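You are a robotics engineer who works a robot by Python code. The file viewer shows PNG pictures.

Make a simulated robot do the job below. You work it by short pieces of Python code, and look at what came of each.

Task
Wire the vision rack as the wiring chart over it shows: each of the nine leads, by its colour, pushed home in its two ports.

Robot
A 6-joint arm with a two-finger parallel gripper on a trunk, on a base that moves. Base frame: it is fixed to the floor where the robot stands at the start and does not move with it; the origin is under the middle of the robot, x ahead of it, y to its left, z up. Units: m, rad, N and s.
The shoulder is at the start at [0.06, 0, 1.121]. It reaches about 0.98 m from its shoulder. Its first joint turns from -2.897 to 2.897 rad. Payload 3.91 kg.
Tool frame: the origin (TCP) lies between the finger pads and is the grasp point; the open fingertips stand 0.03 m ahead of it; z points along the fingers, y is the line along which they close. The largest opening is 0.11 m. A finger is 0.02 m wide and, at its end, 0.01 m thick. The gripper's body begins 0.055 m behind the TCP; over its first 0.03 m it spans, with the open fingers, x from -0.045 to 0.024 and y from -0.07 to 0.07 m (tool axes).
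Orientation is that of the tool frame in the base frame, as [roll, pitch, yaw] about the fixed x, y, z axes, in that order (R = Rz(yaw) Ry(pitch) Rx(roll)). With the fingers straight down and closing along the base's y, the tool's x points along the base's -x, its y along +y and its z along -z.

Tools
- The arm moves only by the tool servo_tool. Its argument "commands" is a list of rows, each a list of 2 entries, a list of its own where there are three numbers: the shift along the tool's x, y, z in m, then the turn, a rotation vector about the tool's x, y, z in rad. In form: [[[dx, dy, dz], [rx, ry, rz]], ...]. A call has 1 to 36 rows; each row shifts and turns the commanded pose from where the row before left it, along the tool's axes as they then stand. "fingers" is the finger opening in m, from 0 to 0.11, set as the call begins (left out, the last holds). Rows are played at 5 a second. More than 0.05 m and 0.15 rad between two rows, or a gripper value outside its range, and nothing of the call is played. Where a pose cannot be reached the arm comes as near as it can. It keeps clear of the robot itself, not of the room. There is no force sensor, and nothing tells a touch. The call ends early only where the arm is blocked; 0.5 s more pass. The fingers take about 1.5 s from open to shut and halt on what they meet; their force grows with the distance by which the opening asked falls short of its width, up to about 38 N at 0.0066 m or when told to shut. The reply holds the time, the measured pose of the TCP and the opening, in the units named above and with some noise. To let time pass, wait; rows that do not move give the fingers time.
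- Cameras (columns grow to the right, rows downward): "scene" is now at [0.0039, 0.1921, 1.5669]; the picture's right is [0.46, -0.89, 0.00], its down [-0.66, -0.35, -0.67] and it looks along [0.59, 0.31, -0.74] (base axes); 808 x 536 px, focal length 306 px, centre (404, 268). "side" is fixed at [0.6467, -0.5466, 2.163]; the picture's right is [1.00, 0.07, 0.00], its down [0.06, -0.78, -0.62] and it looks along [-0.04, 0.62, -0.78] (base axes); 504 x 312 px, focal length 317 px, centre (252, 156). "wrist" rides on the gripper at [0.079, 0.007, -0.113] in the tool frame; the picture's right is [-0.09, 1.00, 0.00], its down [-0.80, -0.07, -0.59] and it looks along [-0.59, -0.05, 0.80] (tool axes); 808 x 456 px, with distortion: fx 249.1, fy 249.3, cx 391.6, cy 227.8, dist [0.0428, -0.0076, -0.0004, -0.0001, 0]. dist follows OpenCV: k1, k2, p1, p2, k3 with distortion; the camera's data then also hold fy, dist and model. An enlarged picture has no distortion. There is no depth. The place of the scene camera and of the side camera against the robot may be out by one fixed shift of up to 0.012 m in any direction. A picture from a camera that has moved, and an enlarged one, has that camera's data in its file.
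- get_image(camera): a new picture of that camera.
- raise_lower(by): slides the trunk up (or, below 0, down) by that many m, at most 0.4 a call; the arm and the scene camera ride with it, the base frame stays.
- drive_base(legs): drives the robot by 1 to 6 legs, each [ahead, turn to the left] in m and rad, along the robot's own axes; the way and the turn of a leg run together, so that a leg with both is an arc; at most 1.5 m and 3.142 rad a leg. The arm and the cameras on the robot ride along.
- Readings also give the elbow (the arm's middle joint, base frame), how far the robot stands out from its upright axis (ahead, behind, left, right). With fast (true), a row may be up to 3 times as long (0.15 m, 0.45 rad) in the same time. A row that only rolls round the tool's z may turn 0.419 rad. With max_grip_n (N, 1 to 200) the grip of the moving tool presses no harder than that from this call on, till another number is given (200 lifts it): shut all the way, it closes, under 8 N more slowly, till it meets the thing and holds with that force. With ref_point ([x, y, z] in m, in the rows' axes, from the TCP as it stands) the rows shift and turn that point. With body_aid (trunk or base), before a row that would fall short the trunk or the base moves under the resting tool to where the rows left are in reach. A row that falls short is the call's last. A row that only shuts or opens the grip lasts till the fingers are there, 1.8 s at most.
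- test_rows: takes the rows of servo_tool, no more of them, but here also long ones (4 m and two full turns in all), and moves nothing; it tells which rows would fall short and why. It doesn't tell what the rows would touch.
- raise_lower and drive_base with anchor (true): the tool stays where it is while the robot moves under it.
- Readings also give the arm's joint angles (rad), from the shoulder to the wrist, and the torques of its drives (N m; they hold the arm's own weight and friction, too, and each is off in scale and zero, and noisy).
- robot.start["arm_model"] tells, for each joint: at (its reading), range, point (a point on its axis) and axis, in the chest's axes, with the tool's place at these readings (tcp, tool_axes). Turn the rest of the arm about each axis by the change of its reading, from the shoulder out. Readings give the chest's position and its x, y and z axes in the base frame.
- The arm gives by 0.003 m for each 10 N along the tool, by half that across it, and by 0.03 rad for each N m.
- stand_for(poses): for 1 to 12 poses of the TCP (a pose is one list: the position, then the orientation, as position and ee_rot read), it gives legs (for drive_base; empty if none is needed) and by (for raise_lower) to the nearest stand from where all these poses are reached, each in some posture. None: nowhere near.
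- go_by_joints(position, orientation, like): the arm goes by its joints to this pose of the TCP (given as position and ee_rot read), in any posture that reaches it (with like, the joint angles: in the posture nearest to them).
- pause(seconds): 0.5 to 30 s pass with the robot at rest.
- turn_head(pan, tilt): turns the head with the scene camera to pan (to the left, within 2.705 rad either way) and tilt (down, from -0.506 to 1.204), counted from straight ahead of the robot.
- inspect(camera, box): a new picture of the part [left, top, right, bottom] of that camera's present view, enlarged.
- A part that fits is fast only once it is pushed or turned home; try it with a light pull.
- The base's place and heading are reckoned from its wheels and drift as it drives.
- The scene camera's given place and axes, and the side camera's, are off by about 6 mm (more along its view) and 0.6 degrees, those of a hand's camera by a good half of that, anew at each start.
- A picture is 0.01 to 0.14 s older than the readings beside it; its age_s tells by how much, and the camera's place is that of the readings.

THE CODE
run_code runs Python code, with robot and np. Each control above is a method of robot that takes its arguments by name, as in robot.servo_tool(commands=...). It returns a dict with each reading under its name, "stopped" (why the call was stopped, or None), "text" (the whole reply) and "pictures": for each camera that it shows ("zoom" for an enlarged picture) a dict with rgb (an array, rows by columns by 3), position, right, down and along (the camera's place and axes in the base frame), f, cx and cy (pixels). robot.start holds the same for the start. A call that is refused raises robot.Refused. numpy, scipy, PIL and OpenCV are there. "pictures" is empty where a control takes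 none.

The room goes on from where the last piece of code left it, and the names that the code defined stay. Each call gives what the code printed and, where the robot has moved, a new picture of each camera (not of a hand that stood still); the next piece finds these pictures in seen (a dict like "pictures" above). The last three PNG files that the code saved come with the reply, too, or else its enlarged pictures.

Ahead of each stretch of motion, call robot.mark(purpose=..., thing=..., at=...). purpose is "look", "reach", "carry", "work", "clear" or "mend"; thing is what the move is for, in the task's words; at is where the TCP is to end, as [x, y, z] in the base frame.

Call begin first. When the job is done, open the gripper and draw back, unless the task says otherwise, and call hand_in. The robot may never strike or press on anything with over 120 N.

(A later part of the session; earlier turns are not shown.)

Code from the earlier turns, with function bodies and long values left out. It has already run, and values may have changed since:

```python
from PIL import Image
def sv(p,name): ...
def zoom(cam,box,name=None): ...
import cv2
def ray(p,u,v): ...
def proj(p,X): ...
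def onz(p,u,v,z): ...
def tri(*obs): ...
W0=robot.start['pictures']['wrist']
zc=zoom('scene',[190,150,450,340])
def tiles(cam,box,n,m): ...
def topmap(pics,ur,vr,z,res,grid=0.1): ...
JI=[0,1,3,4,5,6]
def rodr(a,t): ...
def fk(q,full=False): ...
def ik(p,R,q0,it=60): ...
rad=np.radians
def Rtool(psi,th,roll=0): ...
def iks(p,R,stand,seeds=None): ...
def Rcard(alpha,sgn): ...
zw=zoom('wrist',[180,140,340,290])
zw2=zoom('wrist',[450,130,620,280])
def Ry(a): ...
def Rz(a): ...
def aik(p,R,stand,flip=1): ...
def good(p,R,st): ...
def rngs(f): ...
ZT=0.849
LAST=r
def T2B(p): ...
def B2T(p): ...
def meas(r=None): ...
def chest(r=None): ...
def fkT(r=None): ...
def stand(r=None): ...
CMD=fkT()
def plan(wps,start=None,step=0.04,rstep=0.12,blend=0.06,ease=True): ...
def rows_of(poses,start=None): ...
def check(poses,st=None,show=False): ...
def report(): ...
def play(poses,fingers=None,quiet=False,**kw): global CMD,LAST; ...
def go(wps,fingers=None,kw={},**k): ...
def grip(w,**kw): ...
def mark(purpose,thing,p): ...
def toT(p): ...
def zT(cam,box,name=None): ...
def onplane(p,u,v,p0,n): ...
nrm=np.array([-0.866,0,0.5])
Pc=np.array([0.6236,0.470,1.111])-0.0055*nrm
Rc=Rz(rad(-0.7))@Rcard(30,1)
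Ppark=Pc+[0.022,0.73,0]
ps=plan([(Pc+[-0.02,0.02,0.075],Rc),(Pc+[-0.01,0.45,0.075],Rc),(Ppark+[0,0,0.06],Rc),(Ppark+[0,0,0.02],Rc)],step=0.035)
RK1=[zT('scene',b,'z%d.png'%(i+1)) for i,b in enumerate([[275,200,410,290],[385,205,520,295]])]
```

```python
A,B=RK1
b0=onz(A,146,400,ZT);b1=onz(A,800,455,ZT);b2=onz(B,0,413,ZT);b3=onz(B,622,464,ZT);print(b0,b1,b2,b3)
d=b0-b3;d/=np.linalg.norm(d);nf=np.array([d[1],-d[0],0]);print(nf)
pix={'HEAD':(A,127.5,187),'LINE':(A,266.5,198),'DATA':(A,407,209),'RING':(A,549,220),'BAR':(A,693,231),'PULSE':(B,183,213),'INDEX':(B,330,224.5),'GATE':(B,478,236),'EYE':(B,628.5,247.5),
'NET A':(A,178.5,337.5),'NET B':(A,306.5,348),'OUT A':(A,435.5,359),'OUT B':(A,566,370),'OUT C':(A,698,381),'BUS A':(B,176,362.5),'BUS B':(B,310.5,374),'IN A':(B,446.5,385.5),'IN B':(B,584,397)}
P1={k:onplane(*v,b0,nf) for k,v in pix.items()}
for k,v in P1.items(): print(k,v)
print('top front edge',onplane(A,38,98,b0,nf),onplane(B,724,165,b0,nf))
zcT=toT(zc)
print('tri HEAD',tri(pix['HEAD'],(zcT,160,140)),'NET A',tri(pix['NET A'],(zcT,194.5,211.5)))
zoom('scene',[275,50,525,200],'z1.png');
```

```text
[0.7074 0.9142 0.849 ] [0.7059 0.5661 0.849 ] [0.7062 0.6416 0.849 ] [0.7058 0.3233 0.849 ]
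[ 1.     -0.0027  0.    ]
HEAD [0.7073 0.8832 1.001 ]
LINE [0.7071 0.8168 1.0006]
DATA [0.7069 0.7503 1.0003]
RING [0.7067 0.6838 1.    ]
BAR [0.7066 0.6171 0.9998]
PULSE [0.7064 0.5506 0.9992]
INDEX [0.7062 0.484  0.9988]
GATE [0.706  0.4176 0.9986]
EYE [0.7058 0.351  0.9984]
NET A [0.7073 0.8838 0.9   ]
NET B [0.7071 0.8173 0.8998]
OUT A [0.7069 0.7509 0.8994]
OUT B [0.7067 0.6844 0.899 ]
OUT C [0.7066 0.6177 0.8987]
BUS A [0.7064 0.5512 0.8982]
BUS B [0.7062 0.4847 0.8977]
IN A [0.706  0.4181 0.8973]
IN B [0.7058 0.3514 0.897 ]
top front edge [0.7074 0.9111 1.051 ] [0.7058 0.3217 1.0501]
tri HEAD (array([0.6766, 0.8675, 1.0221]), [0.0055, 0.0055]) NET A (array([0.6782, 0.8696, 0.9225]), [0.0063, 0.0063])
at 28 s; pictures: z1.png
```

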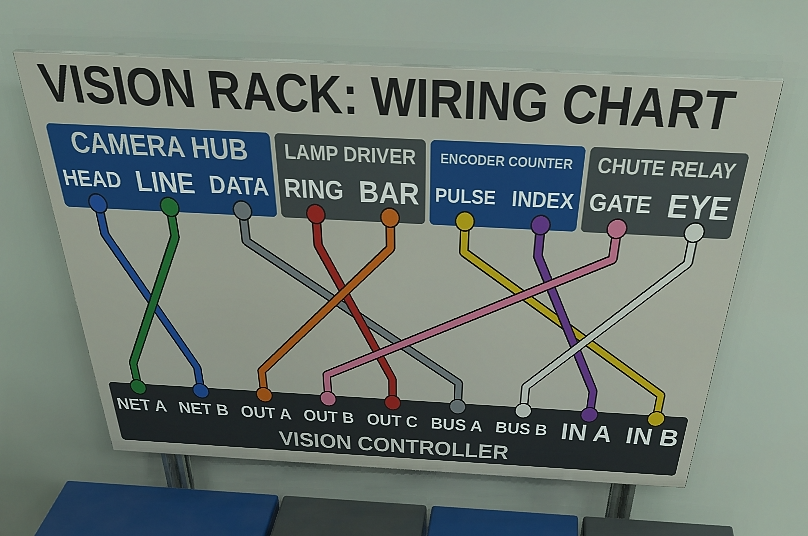

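```python
TH=60
G=np.array([0.003,0,0.024])
def pose(P,psi,th=TH,g=None):
    R=Rtool(psi,th);return np.array(P,float)-R@(G if g is None else g),R
PORT={k:np.array([0.7065,v[1],0.9995 if v[2]>0.95 else 0.8985]) for k,v in P1.items()}
for zb in (0.92,0.97):
  for vb in (0.30,0.36,0.42,0.50):
    st=(0.16,vb,89.2,zb);print('---',st)
    for k,(P,psi) in dict(orange=((0.41,0.531,0.856),-95),green=((0.374,0.115,0.856),-90),grey=((0.405,0.43,0.856),88),blue=((0.57,-0.094,0.856),155),OUTA=((0.685,0.751,0.8985),0),NETA=((0.685,0.884,0.8985),0),BUSA=((0.685,0.551,0.8985),0),free=((0.40,0.42,0.856),-125)).items():
        q,d=aik(*pose(P,psi),st);print('  ',k,None if q is None else np.round(q[JI],2),round(d,2))
```

```text
--- (0.16, 0.3, 89.2, 0.92)
   orange [ 0.73  0.18  2.23 -0.34  1.18  2.69] 0.41
   green [ 2.11 -0.12  2.59 -0.91  0.57  1.77] 0.29
   grey [ 1.73 -0.14  2.6   0.7   0.88 -2.22] 0.28
   blue [ 2.33  0.96  0.89 -0.17  1.79  2.81] 0.73
   OUTA [ 0.8   0.51  1.58 -0.54  0.73  1.11] 0.6
   NETA [ 0.65  0.77  1.14 -0.5   0.96  1.14] 0.69
   BUSA [ 1.12  0.26  1.97 -0.48  0.47  0.82] 0.49
   free [ 1.09  0.09  2.36 -0.26  1.18  2.8 ] 0.37
--- (0.16, 0.36, 89.2, 0.92)
   orange [ 0.85  0.09  2.35 -0.4   1.12  2.62] 0.37
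   green [ 2.29 -0.03  2.49 -0.92  0.48  1.63] 0.32
   grey [ 1.96 -0.09  2.56  0.6   0.97 -2.36] 0.29
   blue [ 2.39  1.22  0.37 -0.22  2.03  2.7 ] 0.77
   OUTA [ 0.88  0.42  1.73 -0.55  0.64  1.06] 0.56
   NETA [ 0.71  0.64  1.36 -0.52  0.84  1.14] 0.65
   BUSA [ 1.25  0.21  2.04 -0.39  0.41  0.63] 0.47
   free [ 1.26  0.04  2.42 -0.35  1.14  2.7 ] 0.34
--- (0.16, 0.42, 89.2, 0.92)
   orange [ 1.    0.01  2.45 -0.47  1.07  2.53] 0.33
   green [ 2.43  0.07  2.38 -0.89  0.43  1.48] 0.36
   grey [ 2.15 -0.02  2.49  0.52  1.04 -2.48] 0.32
   blue None 0.82
   OUTA [ 0.98  0.34  1.85 -0.54  0.56  0.99] 0.52
   NETA [ 0.78  0.53  1.55 -0.54  0.75  1.12] 0.6
   BUSA [ 1.39  0.18  2.08 -0.24  0.37  0.37] 0.45
   free [ 1.45  0.01  2.45 -0.44  1.09  2.57] 0.33
--- (0.16, 0.5, 89.2, 0.92)
   orange [ 1.25 -0.07  2.53 -0.59  0.98  2.38] 0.3
   green [ 2.56  0.2   2.2  -0.78  0.39  1.25] 0.42
   grey [ 2.35  0.09  2.35  0.42  1.11 -2.59] 0.37
   blue None 0.88
   OUTA [ 1.12  0.26  1.97 -0.48  0.47  0.82] 0.49
   NETA [ 0.89  0.41  1.74 -0.55  0.63  1.06] 0.55
   BUSA [ 1.58  0.17  2.1   0.03  0.35 -0.05] 0.45
   free [ 1.71  0.02  2.44 -0.56  1.01  2.41] 0.34
--- (0.16, 0.3, 89.2, 0.97)
   orange [ 0.73  0.28  2.28 -0.36  1.04  2.74] 0.39
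   green [ 2.11  0.03  2.64 -1.22  0.47  2.13] 0.27
   grey [ 1.73  0.01  2.66  0.83  0.73 -2.41] 0.26
   blue [ 2.33  1.    0.94 -0.17  1.7   2.82] 0.72
   OUTA [ 0.8   0.57  1.63 -0.62  0.64  1.21] 0.58
   NETA [ 0.65  0.81  1.2  -0.54  0.87  1.2 ] 0.68
   BUSA [ 1.12  0.34  2.03 -0.63  0.36  0.98] 0.47
   free [ 1.09  0.2   2.4  -0.28  1.03  2.85] 0.35
--- (0.16, 0.36, 89.2, 0.97)
   orange [ 0.85  0.21  2.4  -0.43  0.98  2.69] 0.35
   green [ 2.29  0.1   2.54 -1.27  0.4   2.01] 0.3
   grey [ 1.96  0.05  2.62  0.7   0.81 -2.51] 0.27
   blue [ 2.39  1.21  0.52 -0.21  1.9   2.73] 0.76
   OUTA [ 0.88  0.49  1.78 -0.65  0.55  1.18] 0.54
   NETA [ 0.71  0.69  1.42 -0.58  0.76  1.21] 0.63
   BUSA [ 1.25  0.29  2.09 -0.55  0.29  0.8 ] 0.45
   free [ 1.26  0.16  2.46 -0.38  0.98  2.76] 0.33
--- (0.16, 0.42, 89.2, 0.97)
   orange [ 1.    0.14  2.5  -0.53  0.91  2.63] 0.32
   green [ 2.43  0.19  2.43 -1.25  0.35  1.86] 0.34
   grey [ 2.15  0.11  2.54  0.58  0.88 -2.59] 0.3
   blue None 0.81
   OUTA [ 0.98  0.41  1.9  -0.66  0.47  1.12] 0.51
   NETA [ 0.78  0.59  1.6  -0.61  0.66  1.21] 0.59
   BUSA [ 1.39  0.26  2.14 -0.37  0.24  0.51] 0.44
   free [ 1.45  0.14  2.5  -0.49  0.93  2.67] 0.32
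--- (0.16, 0.5, 89.2, 0.97)
   orange [ 1.25  0.07  2.59 -0.68  0.83  2.52] 0.28
   green [ 2.56  0.3   2.24 -1.09  0.31  1.58] 0.4
   grey [ 2.35  0.2   2.4   0.46  0.97 -2.67] 0.35
   blue None 0.87
   OUTA [ 1.12  0.34  2.03 -0.63  0.36  0.98] 0.47
   NETA [ 0.89  0.48  1.79 -0.65  0.54  1.17] 0.54
   BUSA [ 1.58  0.25  2.16  0.05  0.21 -0.07] 0.43
   free [ 1.71  0.14  2.49 -0.63  0.86  2.53] 0.32
at 28 s; pictures: none, as the robot has not moved
```

```python
def sync():
    global CMD
    CMD=fkT()
def drive(d,turn=0.0,**kw):
    global LAST,CMD
    c0,C0=chest();rel=(C0.T@(CMD[0]-c0),C0.T@CMD[1])
    LAST=robot.drive_base(legs=[[float(d),float(turn)]],**kw)
    c,C=chest()
    if not kw.get('anchor'): CMD=(c+C@rel[0],C@rel[1])
    report()
def trunk(by,**kw):
    global LAST,CMD
    z0=chest()[0][2];LAST=robot.raise_lower(by=float(by),**kw)
    if not kw.get('anchor'): CMD=(CMD[0]+[0,0,chest()[0][2]-z0],CMD[1])
    report()
pg,Rg=pose((0.41,0.531,0.856),-95)
pre=pg-0.10*Rg[:,2]+[0,0.162,0.19]
back=CMD[0]-0.09*Rc[:,2]
ps=plan([(back,Rc),(back+[-0.10,-0.16,0.02],Rtool(60,65)),((0.46,0.83,1.17),Rtool(-20,65)),(pre,Rg)]);check(ps)
print(robot.test_rows(commands=rows_of(ps[:36]))['text'])
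```

```text
n 33 dmax 0.757 qmin [ 0.75 -0.15  0.61 -0.54  0.63 -0.87] qmax [0.97 1.04 2.29 0.72 1.58 2.5 ] dq [0.03 0.16 0.26 0.1  0.17 0.2 ] 
every row is in reach
at 28 s; pictures: scene, wrist, side
```

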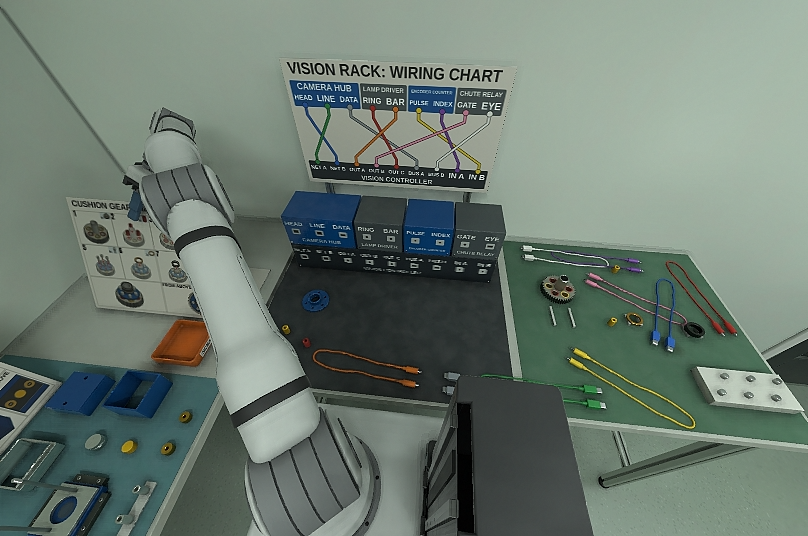

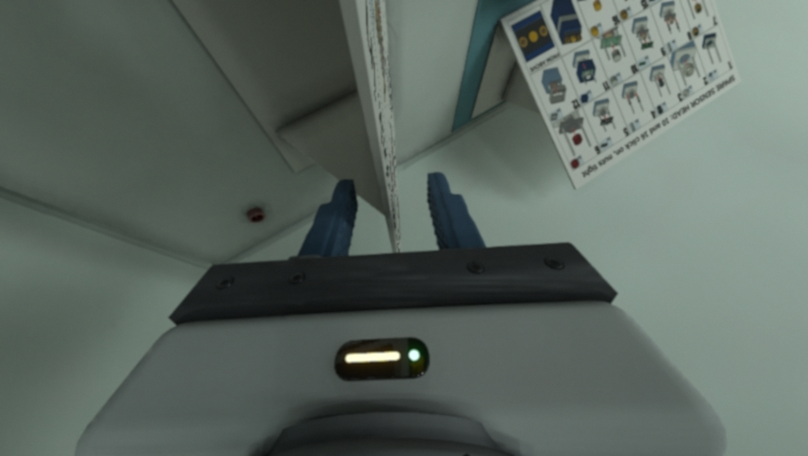

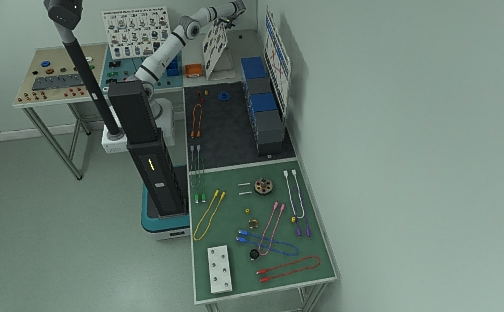

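```python
mark('reach','orange lead, first plug',pg)
play(ps,0.024)
drive(-0.162)
trunk(-0.19)
```

```text
t 35.1 cmd [0.4152 0.7522 1.1549] meas-cmd mm [ 0.4 -0.5  0. ] fk-cmd [ 0.3 -0.   0.7] rot mrad [-1.6 -2.1 -2.1] w 0.0233 
  q [0.878, -0.047, 0.0, 2.253, -0.382, 1.335, 2.505] tq [0.24, -8.02, -0.97, -7.61, -0.54, 0.19, 0.13] stand [ 0.1592  0.5819 89.1676  1.1206] stopped None
t 36.8 cmd [0.4136 0.5911 1.1549] meas-cmd mm [-0.8  0.4 -0.2] fk-cmd [0.5 0.2 0.5] rot mrad [-2.2 -2.   2.9] w 0.0233 
  q [0.878, -0.047, 0.0, 2.253, -0.382, 1.333, 2.503] tq [-0.07, -7.95, -1.15, -7.8, -0.57, 0.31, 0.26] stand [ 0.158   0.4203 89.2857  1.1207] stopped None
t 39.6 cmd [0.4136 0.5911 0.965 ] meas-cmd mm [-0.3  1.4  1.2] fk-cmd [-0.2  0.6  2. ] rot mrad [-2.2 -2.   2.9] w 0.0233 
  q [0.878, -0.049, 0.0, 2.251, -0.382, 1.337, 2.503] tq [0.37, -7.87, -1.1, -7.78, -0.5, 0.12, 0.25] stand [ 0.1573  0.4208 89.2857  0.9308] stopped None
at 40 s; pictures: scene, wrist, side
```

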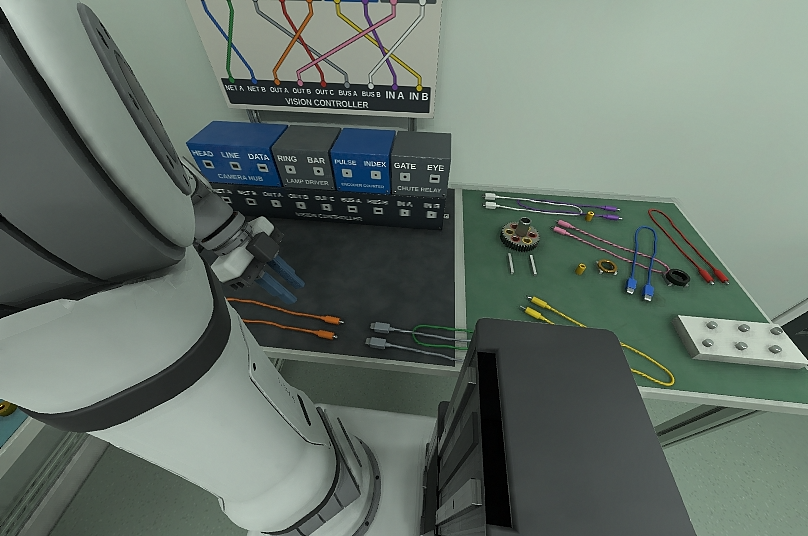

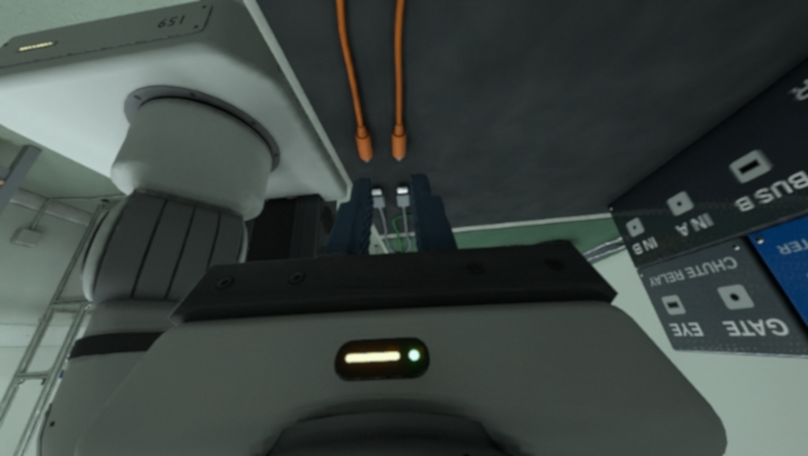

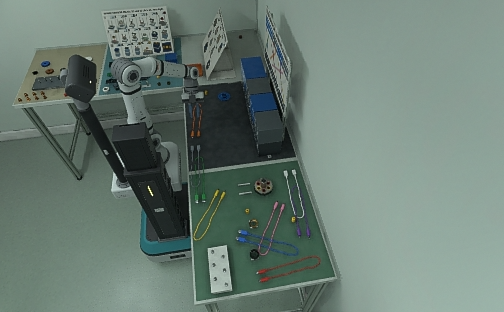

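```python
LOG=[]
def wz(box,name=None):
    p=zT('wrist',box,name);p['cmd']=CMD;p['fk']=fkT();p['meas']=meas();p['q']=LAST['joint angles'];p['t']=LAST['time_s'];LOG.append(p);return p
w1=wz([325,105,460,215],'z1.png')
w1r=wz([600,130,808,340],'z2.png')
s1=zT('scene',[270,275,405,365],'z3.png')
print({k:v for k,v in w1.items() if k!='rgb'})
```

```text
{'position': array([0.4311, 0.7154, 1.0234]), 'right': array([ 0.9861, -0.1601,  0.0441]), 'down': array([-0.1038, -0.3868,  0.9163]), 'along': array([-0.1297, -0.9082, -0.398 ]), 'f': 1043.4, 'cx': 400.1, 'cy': 508.6, 'age_s': 0.023, 'cmd': (array([0.4136, 0.5911, 0.965 ]), array([[ 0.0737,  0.9963, -0.0425],
       [ 0.8627, -0.0851, -0.4985],
       [-0.5003,  0.    , -0.8659]])), 'fk': (array([0.4134, 0.5917, 0.967 ]), array([[ 0.0758,  0.9963, -0.0406],
       [ 0.8622, -0.086 , -0.4992],
       [-0.5009,  0.0029, -0.8655]])), 'meas': (array([0.4134, 0.5925, 0.9662]), array([[ 0.0723,  0.9966, -0.0394],
       [ 0.8618, -0.0823, -0.5005],
       [-0.5021,  0.0022, -0.8648]])), 'q': [0.878, -0.049, 0.0, 2.251, -0.382, 1.337, 2.503], 't': 39.6}
at 40 s; pictures: z1.png, z2.png, z3.png
```

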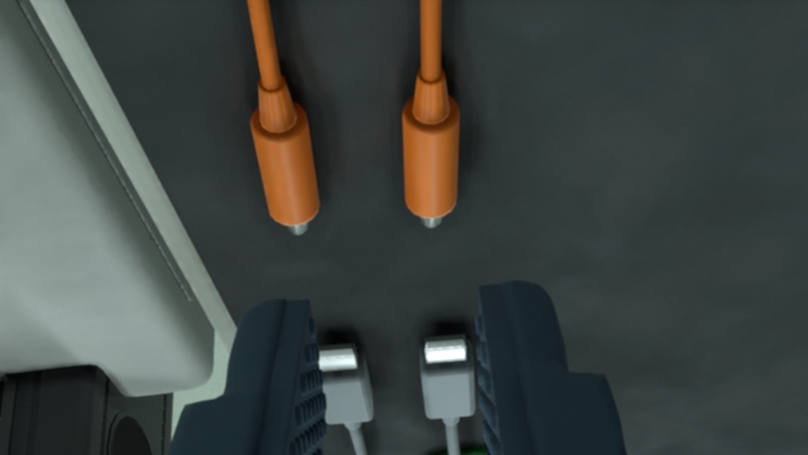

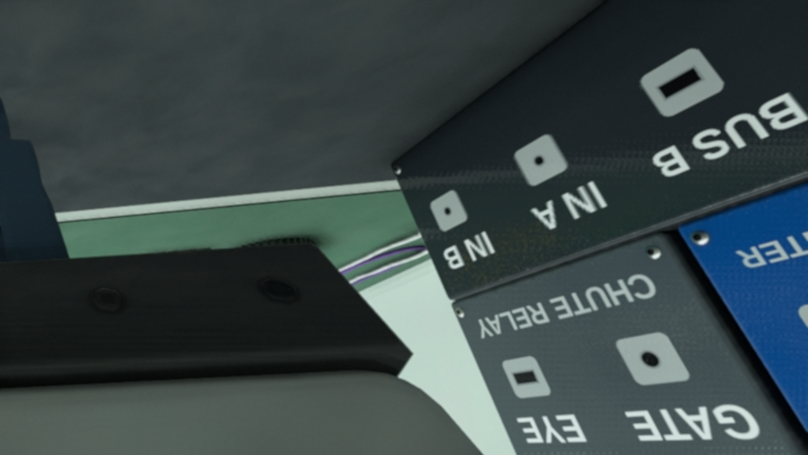

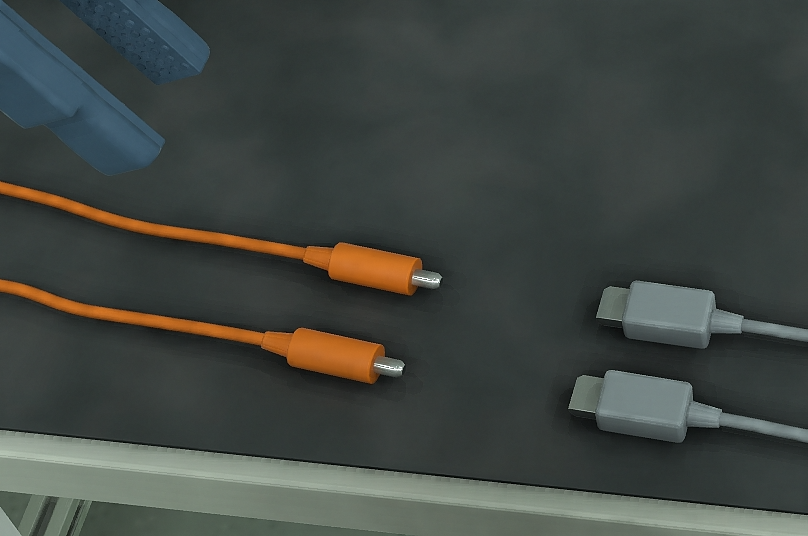

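```python
for nm,a,b in [('tip',(440,281),(431,222)),('rear',(334,260),(431,114)),('relief end',(305,253),(431,74)),('tip2',(404,369),(298,229)),('rear2',(292,345),(279,121))]:
    X,e=tri((s1,*a),(w1,*b));print(nm,X,e,onz(s1,*a,ZT+0.007),onz(w1,*b,ZT+0.007))
print('front',onz(s1,414,277,ZT+0.007))
X=onz(w1,431,114,ZT+0.007);dd=(X-w1['position'])@w1['along'];print('dia',58/w1['f']*dd)
X=onz(s1,375,268,ZT+0.007);dd=(X-s1['position'])@s1['along'];print('dia',38/s1['f']*dd,'pin',17/s1['f']*dd,'cable',12/s1['f']*dd)
obs={'BUS B':(680,82),'IN A':(539,160),'IN B':(448,211),'GATE':(651,359),'EYE':(525,378)}
for k,v in obs.items(): print(k,onplane(w1r,*v,[0.7065,0,0],[1,0,0]),PORT[k],tri((w1r,*v),pix[k]))
print(onz(w1r,392,166,ZT),onz(w1r,606,0,ZT))
```

```text
tip [0.41   0.5087 0.8551] [0.0031, 0.0031] [0.4061 0.5093 0.856 ] [0.4125 0.5072 0.856 ]
rear [0.4143 0.5454 0.8558] [0.0037, 0.0037] [0.4103 0.5464 0.856 ] [0.4173 0.5427 0.856 ]
relief end [0.4159 0.556  0.8556] [0.0035, 0.0035] [0.4119 0.5568 0.856 ] [0.4188 0.5537 0.856 ]
tip2 [0.377  0.5123 0.8544] [0.0032, 0.0032] [0.373  0.5129 0.856 ] [0.3798 0.5116 0.856 ]
rear2 [0.3817 0.5497 0.8553] [0.0039, 0.0039] [0.3776 0.551  0.856 ] [0.3848 0.5475 0.856 ]
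front [0.4067 0.5182 0.856 ]
dia 0.012520103957069512
dia 0.012644126895753947 pin 0.005656583084942555 cable 0.003992882177606509
BUS B [0.7065 0.485  0.9007] [0.7065 0.4847 0.8985] (array([0.7049, 0.4853, 0.9006]), [0.001, 0.001])
IN A [0.7065 0.4186 0.9006] [0.7065 0.4181 0.8985] (array([0.7049, 0.4189, 0.9002]), [0.0012, 0.0012])
IN B [0.7065 0.3524 0.9008] [0.7065 0.3514 0.8985] (array([0.7049, 0.3525, 0.9001]), [0.0015, 0.0015])
GATE [0.7065 0.4194 0.9996] [0.7065 0.4176 0.9995] (array([0.7067, 0.4181, 0.999 ]), [0.0009, 0.0009])
EYE [0.7065 0.3526 1.0001] [0.7065 0.351  0.9995] (array([0.7061, 0.3516, 0.9995]), [0.0011, 0.0011])
[0.716 0.311 0.849] [0.7138 0.4742 0.849 ]
at 40 s; pictures: none, as the robot has not moved
```

```python
from scipy.optimize import least_squares
al=np.array([-0.5925,-0.0533,0.8038]);al/=np.linalg.norm(al);rt=np.array([-0.0885,0.9961,0.0]);rt-=al*(rt@al);rt/=np.linalg.norm(rt)
RC0=np.stack([rt,np.cross(al,rt),al],1);TC0=np.array([0.078,0.0075,-0.1124])
def camtool(p,TC=None,RC=None):
    TC=TCX if TC is None else TC;RC=RCX if RC is None else RC
    q={k:p[k] for k in('rgb','f','cx','cy') }
    for k in ('fy','dist'):
        if k in p:q[k]=p[k]
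    q.update(position=TC,right=RC[:,0],down=RC[:,1],along=RC[:,2]);return q
def camat(p,T=None,TC=None,RC=None):
    q=camtool(p,TC,RC);P,R=T or p['cmd']
    q['position']=P+R@q['position']
    for k in('right','down','along'): q[k]=R@q[k]
    return q
FO=[(zw,(0.01,-0.055,0.03),(523,131)),(zw,(-0.01,-0.055,0.03),(548,208)),(zw2,(0.01,0.055,0.03),(250,118)),(zw2,(-0.01,0.055,0.03),(239,203)),(w1,(0.01,-0.012,0.03),(310,301)),(w1,(0.01,0.012,0.03),(479,287))]
def res(x):
    out=[]
    for p,X,uv in FO:
        X=np.array(X);X[1]+=np.sign(X[1])*x[3];X[0]*=x[4]
        out+=list(proj(camtool(p,TC0+x[:3],RC0),X)-uv)
    return np.array(out)
s=least_squares(res,[0,0,0,0,1.]);print(s.x,np.round(s.fun,1))
TCX=TC0+s.x[:3];RCX=RC0
c=camat(w1)
for nm,b in [('tip',(431,222)),('rear',(431,114)),('relief',(431,74))]: print(nm,onz(c,*b,0.8565))
c=camat(w1r)
for k,v in obs.items(): print(k,onplane(c,*v,[0.7065,0,0],[1,0,0]))
```

```text
[-0.0029 -0.0006  0.0003  0.0005  0.9488] [ 0.3  1.   1.3  2.   0.6 -1.3  0.4 -2.2 -0.9  0.2 -0.9  0.3]
tip [0.412  0.5029 0.8565]
rear [0.4168 0.5384 0.8565]
relief [0.4183 0.5494 0.8565]
BUS B [0.7065 0.48   0.9012]
IN A [0.7065 0.4134 0.9009]
IN B [0.7065 0.3469 0.901 ]
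GATE [0.7065 0.4141 1.0002]
EYE [0.7065 0.3469 1.0006]
at 40 s; pictures: none, as the robot has not moved
```

```python
K=np.array([0.01,0,0.03])
def hd(psi): return np.array([np.cos(rad(psi)),np.sin(rad(psi)),0])
def grasp(rear,psi,zk=0.851,s=0.0075,th=TH):
    P=np.array([rear[0],rear[1],zk])+s*hd(psi);return pose(P,psi,th,K)
pg,Rg=grasp((0.4168,0.5384),-97.3)
go([(pg-0.028*Rg[:,2],Rg)],step=0.025)
w2=wz([325,120,460,215],'z1.png')
w2r=wz([600,130,808,340],'z2.png')
s2=zT('scene',[270,275,405,365],'z3.png')
```

```text
t 41.0 cmd [0.4184 0.5511 0.9062] meas-cmd mm [0.1 0.5 1.4] fk-cmd [-0.4  0.4  0.8] rot mrad [-2.9  4.4  3.5] w 0.0233 
  q [0.993, 0.016, 0.0, 2.379, -0.44, 1.141, 2.524] tq [-0.09, -9.45, -1.28, -6.97, -0.5, 0.17, 0.22] stand [ 0.1573  0.4207 89.2857  0.9307] stopped None
at 41 s; pictures: scene, wrist, side, z1.png, z2.png, z3.png
```

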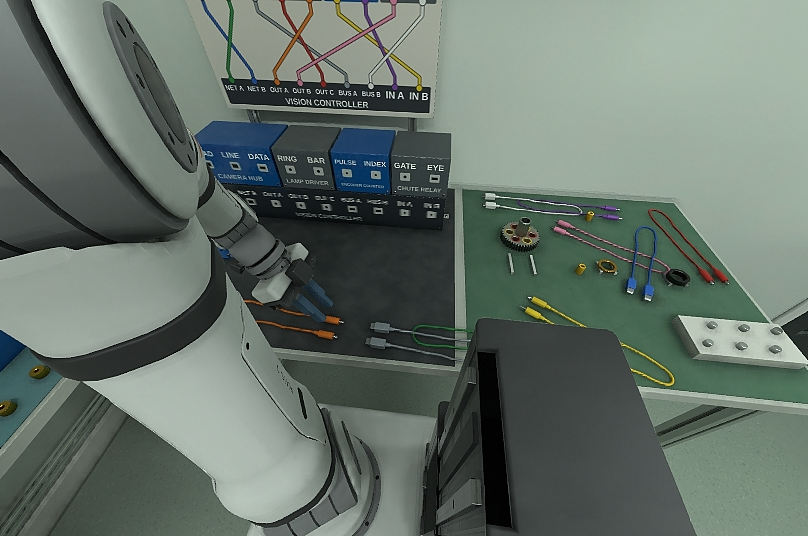

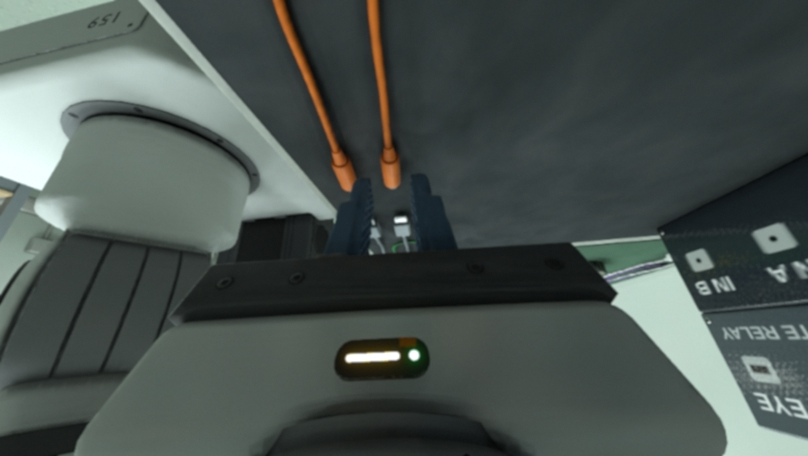

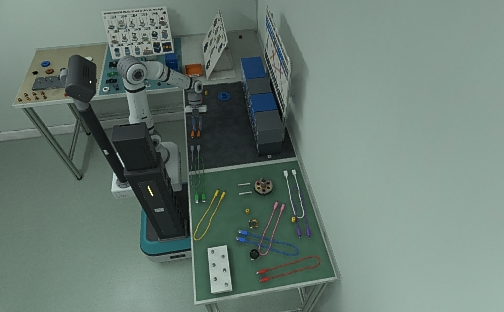

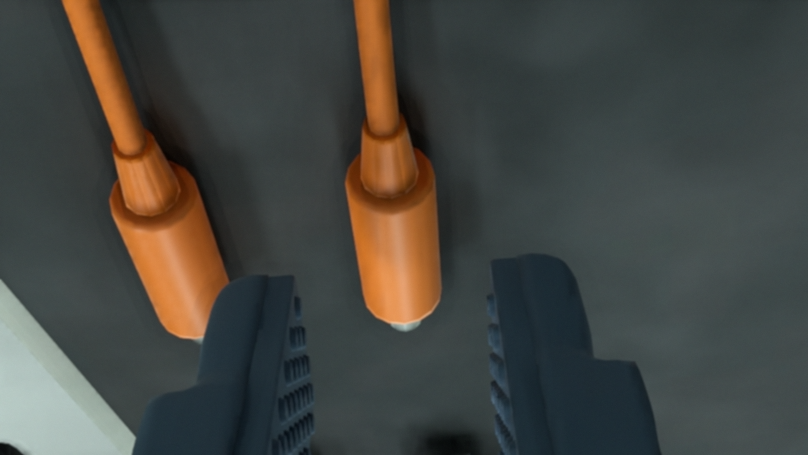

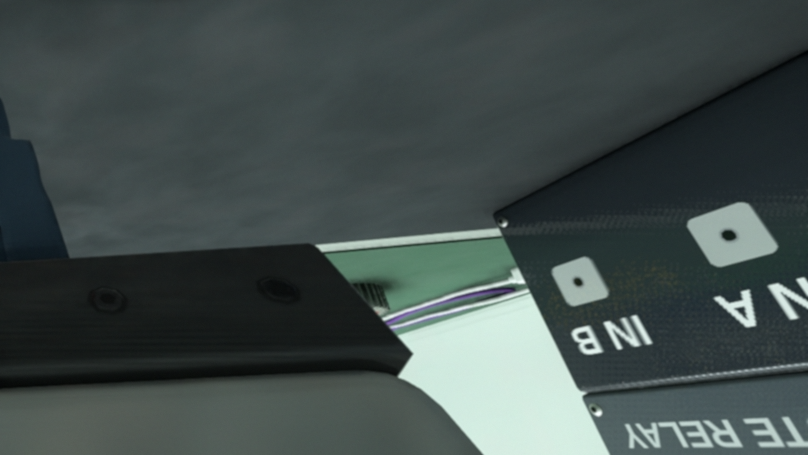

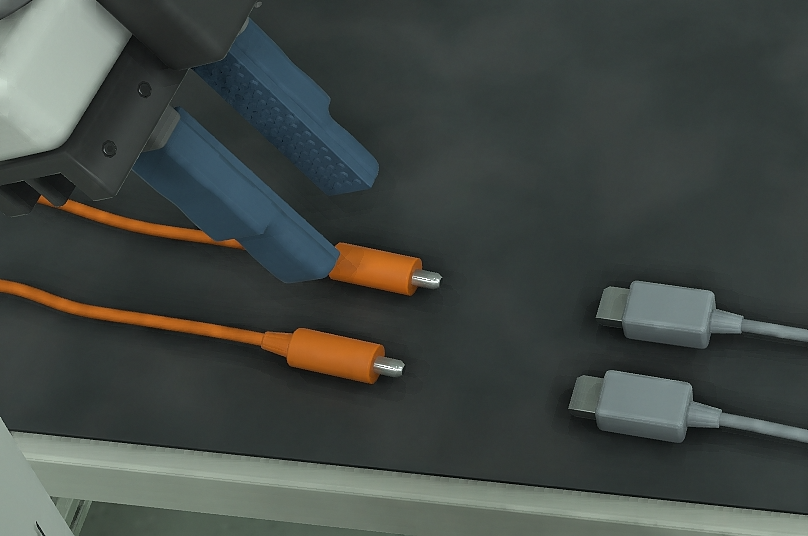

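```python
for key in ('cmd','fk','meas'):
    c1=camat(w1,w1[key]);c2=camat(w2,w2[key])
    print(key,'rear',tri((c1,431,114),(c2,390,178)),'relief',tri((c1,431,74),(c2,383,124)),'rear2',tri((c1,279,121),(c2,153,194)))
    c1=camat(w1r,w1[key]);c2=camat(w2r,w2[key])
    print('   INA',tri((c1,539,160),(c2,729,235)),'INB',tri((c1,448,211),(c2,578,282)))
# plug models: axis +x (toward the tip), origin at the body's front face
def circ(x,r,n=48): a=np.linspace(0,2*np.pi,n,endpoint=False);return np.stack([np.full(n,x),r*np.cos(a),r*np.sin(a)],1)
def rect(x,w,h): return np.array([[x,w/2,h/2],[x,-w/2,h/2],[x,-w/2,-h/2],[x,w/2,-h/2]])
MOD={'barrel':dict(round=True,L=0.028,w=0.013,h=0.013,tl=0.009,tw=0.0055,th=0.0055)}
def wire(m):
    if m['round']: return [circ(0,m['w']/2),circ(-m['L'],m['w']/2),circ(m['tl'],m['tw']/2),circ(0,m['tw']/2),np.array([[-m['L']-0.01,0,0],[m['tl'],0,0]])]
    a,b,c,d=rect(0,m['w'],m['h']),rect(-m['L'],m['w'],m['h']),rect(m['tl'],m['tw'],m['th']),rect(0,m['tw'],m['th'])
    return [a,b,c,d]+[np.array([a[i],b[i]]) for i in range(4)]+[np.array([c[i],d[i]]) for i in range(4)]
def draw(c,m,P,R,name=None,img=None,col=(0,255,255)):
    img=c['rgb'].copy() if img is None else img
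    for L in wire(m):
        q=proj(c,P+L@R.T);cv2.polylines(img,[np.round(q*16).astype(np.int32)],True,col,1,cv2.LINE_AA,4)
    if name: Image.fromarray(img).save(name)
    return img
c2=camat(w2);X=onz(c2,390,178,0.8565);print(X)
draw(c2,MOD['barrel'],X+0.028*hd(-97.3),Rz(rad(-97.3)),'z1.png');
draw(camat(w1),MOD['barrel'],X+0.028*hd(-97.3),Rz(rad(-97.3)),'z2.png');
```

```text
cmd rear (array([0.4166, 0.5368, 0.8548]), [0.0001, 0.0001]) relief (array([0.4183, 0.5492, 0.8563]), [0.0, 0.0]) rear2 (array([0.3839, 0.5424, 0.8554]), [0.0002, 0.0002])
   INA (array([0.7022, 0.417 , 0.903 ]), [0.0008, 0.0008]) INB (array([0.7023, 0.3509, 0.9028]), [0.001, 0.001])
fk rear (array([0.4163, 0.5359, 0.8551]), [0.0005, 0.0005]) relief (array([0.418 , 0.5491, 0.8572]), [0.0005, 0.0005]) rear2 (array([0.3837, 0.5428, 0.8569]), [0.0005, 0.0005])
   INA (array([0.712 , 0.408 , 0.9013]), [0.0003, 0.0003]) INB (array([0.7124, 0.3394, 0.9013]), [0.0002, 0.0002])
meas rear (array([0.4171, 0.5406, 0.8589]), [0.0001, 0.0001]) relief (array([0.4187, 0.5529, 0.8603]), [0.0002, 0.0002]) rear2 (array([0.3846, 0.5449, 0.8584]), [0.0001, 0.0001])
   INA (array([0.71  , 0.4112, 0.9018]), [0.0007, 0.0007]) INB (array([0.7104, 0.3434, 0.9018]), [0.0008, 0.0008])
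[0.417  0.5389 0.8565]
at 41 s; pictures: z1.png, z2.png
```

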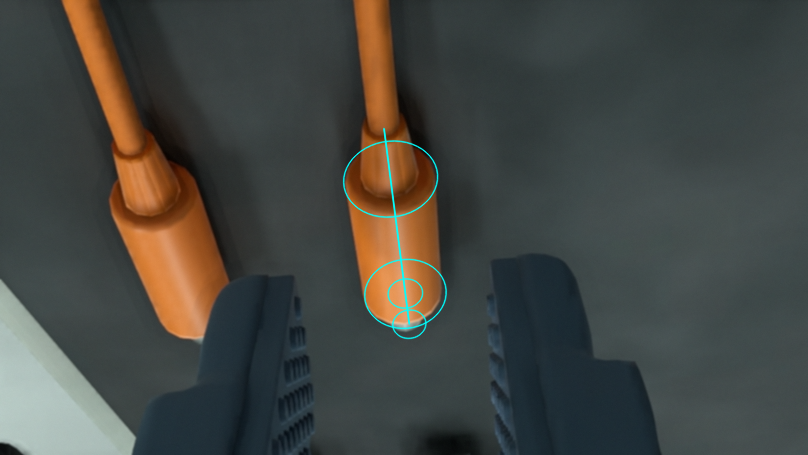

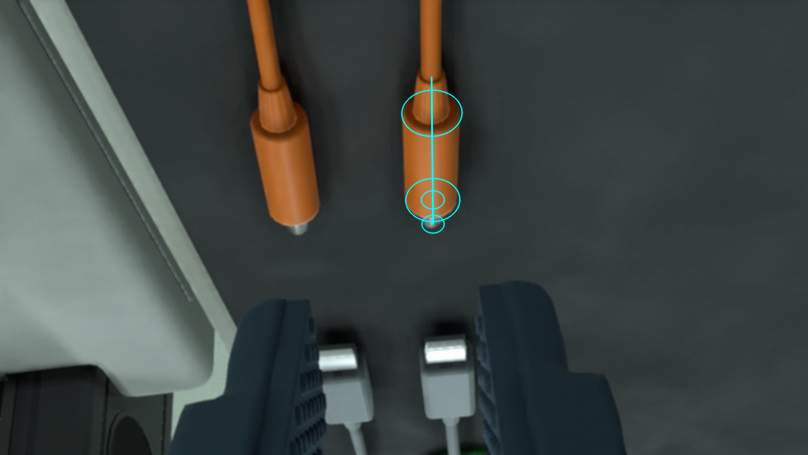

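```python
pg,Rg=grasp((0.4167,0.538),-97.6,zk=0.8505)
go([(pg,Rg)],step=0.015)
w3=wz([325,135,460,225],'z1.png')
grip(0.0)
w4=wz([325,135,460,225],'z2.png')
s2=zT('scene',[270,275,405,365],'z3.png')
```

```text
t 41.8 cmd [0.4165 0.5368 0.8815] meas-cmd mm [-0.6  1.9  0.9] fk-cmd [-0.7  2.1  1.9] rot mrad [-1.2  1.6  0.2] w 0.0229 
  q [1.026, 0.049, 0.0, 2.428, -0.469, 1.059, 2.548] tq [0.93, -8.47, -0.94, -5.33, -0.55, 0.0, 0.2] stand [ 0.1572  0.4209 89.2857  0.9309] stopped None
t 42.6 cmd [0.4165 0.5368 0.8815] meas-cmd mm [-0.4  1.3  1. ] fk-cmd [-0.4  0.8  2.1] rot mrad [-1.5 -0.3  1.3] w 0.0105 
  q [1.03, 0.047, 0.0, 2.429, -0.471, 1.058, 2.548] tq [0.16, -8.03, -0.77, -5.29, -0.31, 0.04, 0.24] stand [ 0.1572  0.4208 89.2857  0.9308] stopped None
at 43 s; pictures: scene, wrist, side, z1.png, z2.png, z3.png
```

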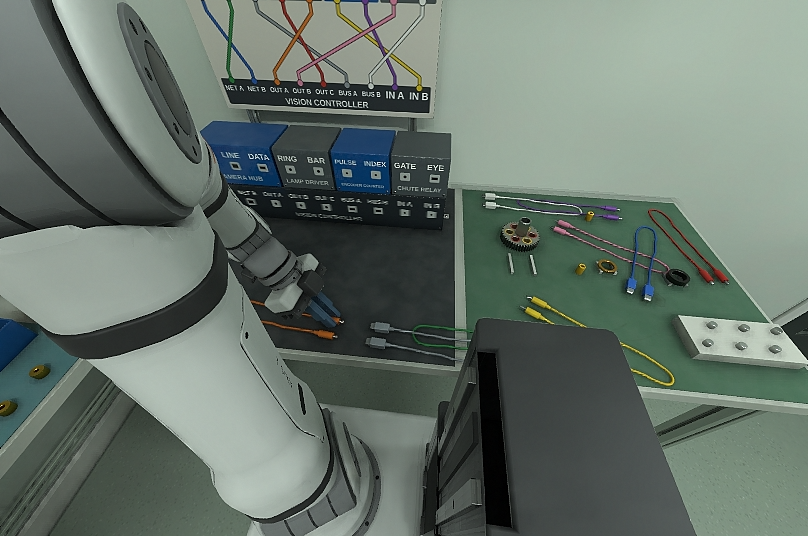

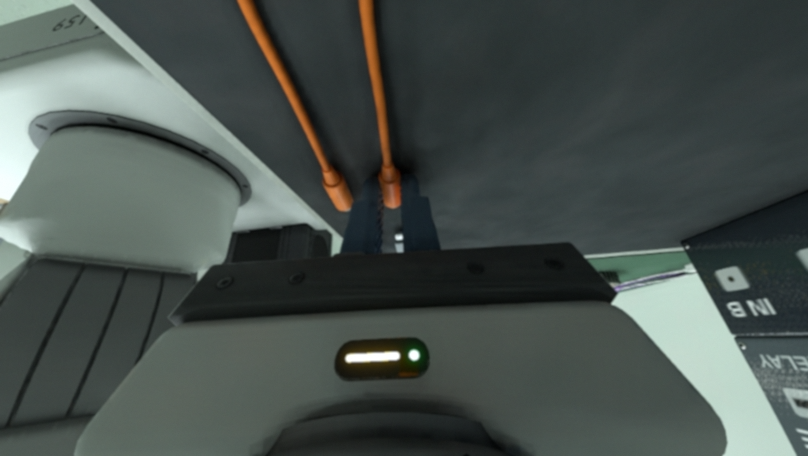

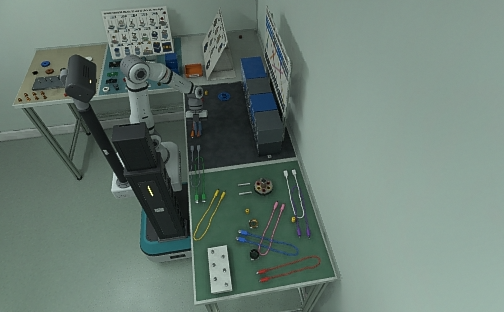

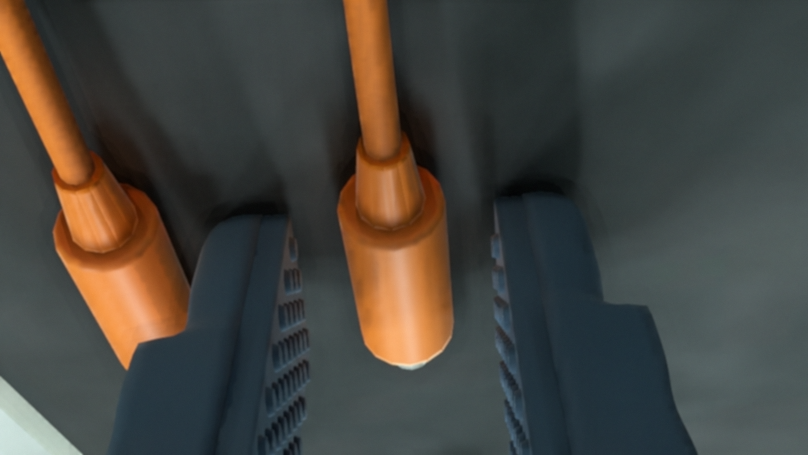

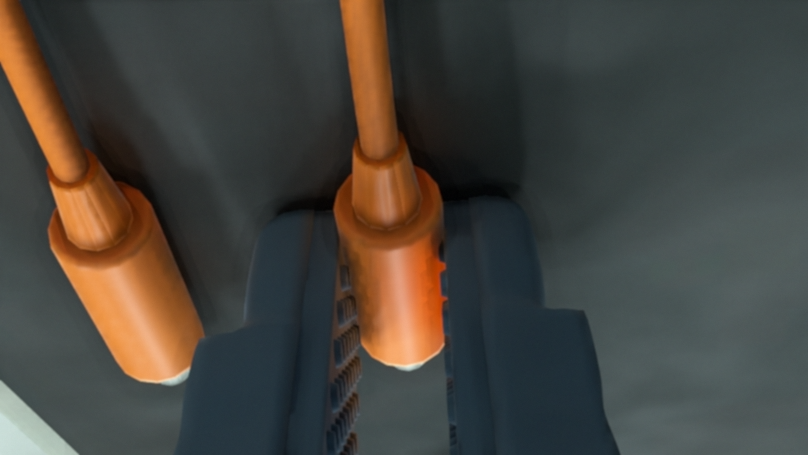

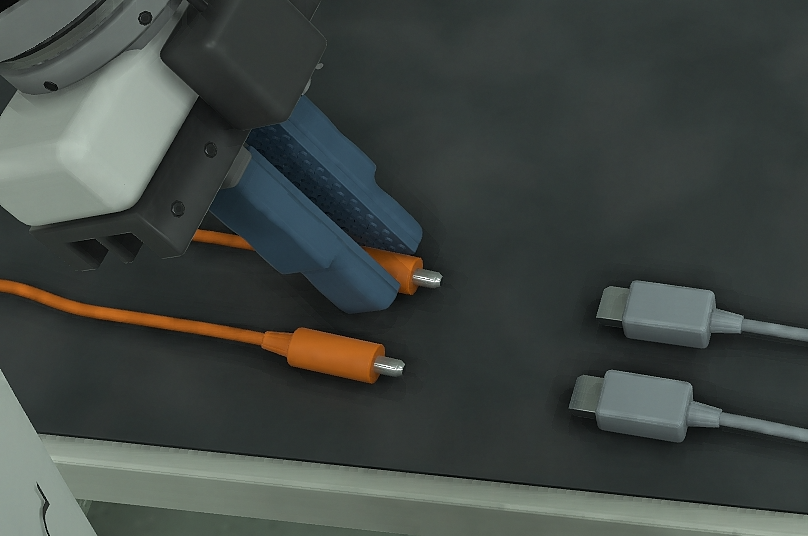

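```python
# plug frame in the tool frame: x toward tip, origin on the body's front face
def RP(th=TH): return Rtool(0,th).T
c=camtool(w4);Rp=RP()
up=Rp[:,2]
rear=onplane(c,389,208,K+up*(0.8562-0.8520),up);print('rear in tool',rear,Rp.T@(rear-K))
HOLD=(rear+0.028*Rp[:,0],Rp)
draw(c,MOD['barrel'],*HOLD,'z1.png')
def hold(P,psi=0,pitch=0,H=None):
    """tool pose that puts the held plug's front face at P, heading psi, tip raised by pitch"""
    hp,hR=H or HOLD
    R=Rz(rad(psi))@Ry(-rad(pitch))@hR.T
    return np.array(P,float)-R@hp,R
for k in PORT: PORT[k][2]=1.0005 if PORT[k][2]>0.95 else 0.9005
tgt=PORT['OUT A']+[0,-0.003,0]
ps=plan([(CMD[0]+[0.005,0.0,0.05],CMD[1]),hold((0.53,0.64,0.955),-45),hold((0.62,0.745,0.92),0),hold(tgt-[0.045,0,0])],step=0.035);check(ps)
mark('carry','orange lead, plug to OUT A',hold(tgt)[0])
play(ps)
a1=wz([325,135,460,225],'z2.png')
a1w=wz([100,60,700,300],'z3.png')
```

```text
rear in tool [0.0125 0.0001 0.0237] [-0.0053  0.0001  0.0042]
n 19 dmax 0.490 qmin [ 0.82 -0.04  1.97 -0.66  0.54  1.09] qmax [ 1.04  0.27  2.41 -0.45  1.2   2.52] dq [0.04 0.05 0.04 0.03 0.07 0.13] 
t 46.8 cmd [0.6325 0.7478 0.9273] meas-cmd mm [ 0.6  0.2 -0.5] fk-cmd [-0.2 -0.4 -0.1] rot mrad [-3.1 -4.4  4.9] w 0.0105 
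  q [0.934, 0.274, 0.0, 1.97, -0.611, 0.543, 1.093] tq [-0.21, -15.96, -1.05, -8.74, -0.45, -0.52, 0.18] stand [ 0.1573  0.4208 89.2801  0.9307] stopped None
at 47 s; pictures: scene, wrist, side, z1.png, z2.png, z3.png
```

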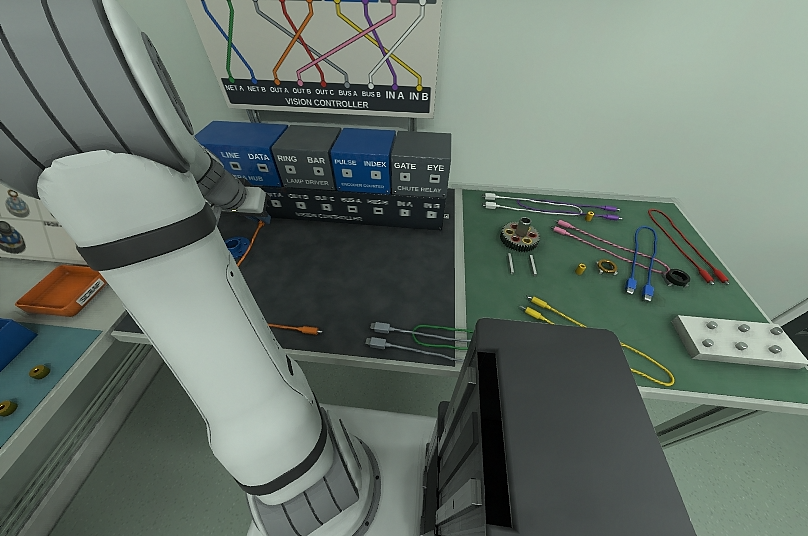

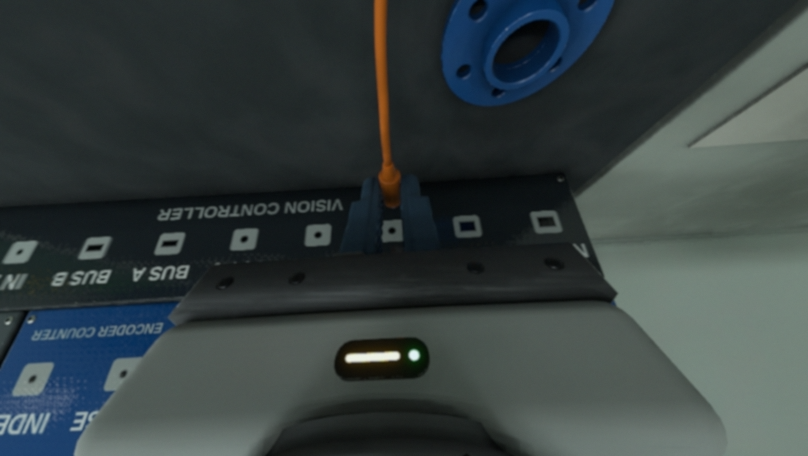

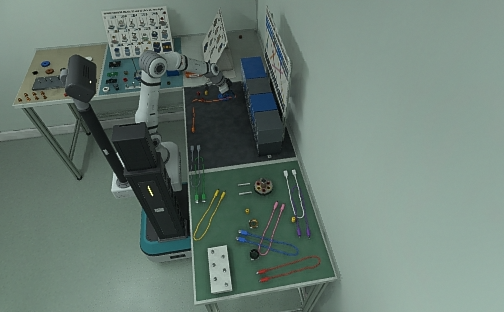

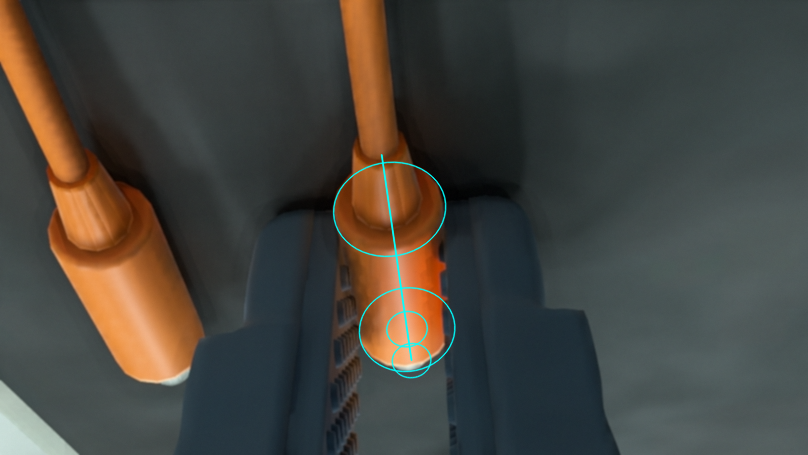

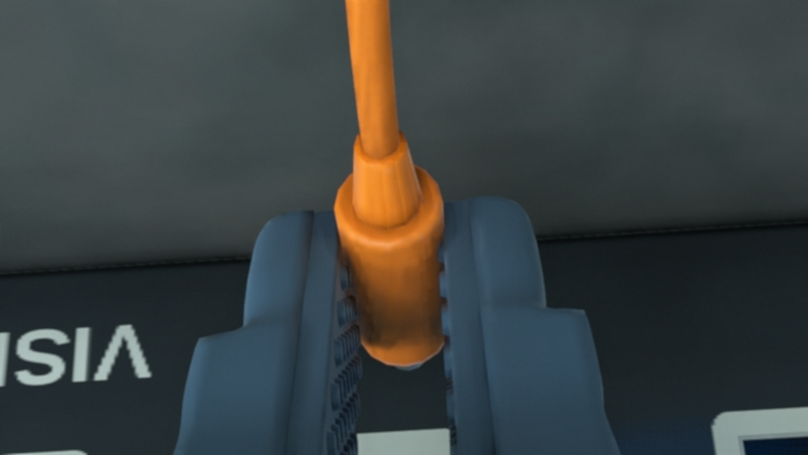

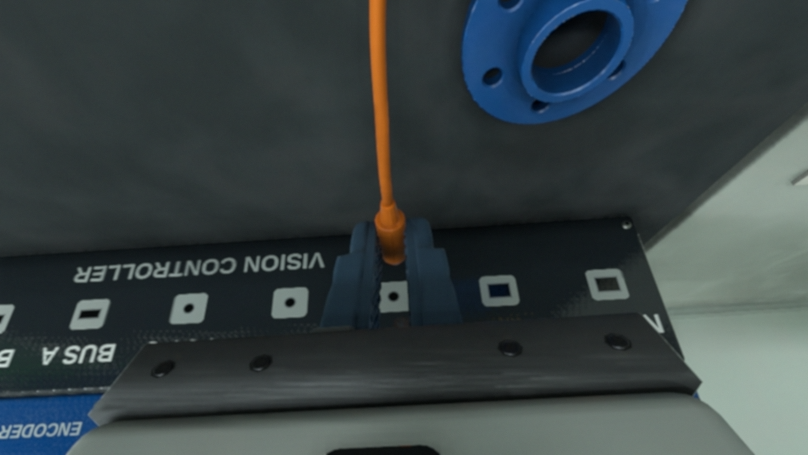

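```python
UF=0.7065
TOPN=['HEAD','LINE','DATA','RING','BAR','PULSE','INDEX','GATE','EYE'];BOTN=['NET A','NET B','OUT A','OUT B','OUT C','BUS A','BUS B','IN A','IN B']
PITCH=0.0665
def setports():
    for i in range(9):
        PORT[TOPN[i]]=np.array([UF,0.6175+(4-i)*PITCH,1.000]);PORT[BOTN[i]]=np.array([UF,0.6175+(4-i)*PITCH,0.900])
setports()
def rectify(c,P,half=0.02,res=0.0001):
    s=np.arange(-half,half+res/2,res);A,B=np.meshgrid(s,s)
    X=np.stack([np.full(A.size,P[0]),P[1]-A.ravel(),P[2]-B.ravel()],1)
    q=proj(c,X).reshape(A.shape+(2,)).astype(np.float32)
    return cv2.remap(np.ascontiguousarray(c['rgb']),q[...,0],q[...,1],cv2.INTER_LINEAR)
def wbox(uv,w=135,h=76):
    l=int(np.clip(uv[0]-w/2,0,808-w));t=int(np.clip(uv[1]-h/2,0,456-h));return [l,t,l+w,t+h]
def portpics(names,T=None):
    T=T or CMD;full=camat(W0,T);out={}
    for k in names:
        uv=proj(full,PORT[k])
        if 5<uv[0]<803 and 5<uv[1]<451: out[k]=wz(wbox(uv))
    return out
PP=portpics(BOTN+['PULSE','INDEX'])
ims=[rectify(camat(p),PORT[k]) for k,p in PP.items()];print(list(PP))
while len(ims)%5: ims.append(ims[0]*0)
Image.fromarray(np.vstack([np.hstack(ims[i:i+5]) for i in range(0,len(ims),5)])).resize((1500,300*len(ims)//5)).save('z1.png')
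sv(PP['OUT A'],'z2.png');sv(PP['NET A'],'z3.png')
```

```text
['NET A', 'NET B', 'OUT A', 'OUT B', 'OUT C', 'BUS A', 'BUS B', 'IN A', 'PULSE', 'INDEX']
at 47 s; pictures: z1.png, z2.png, z3.png
```

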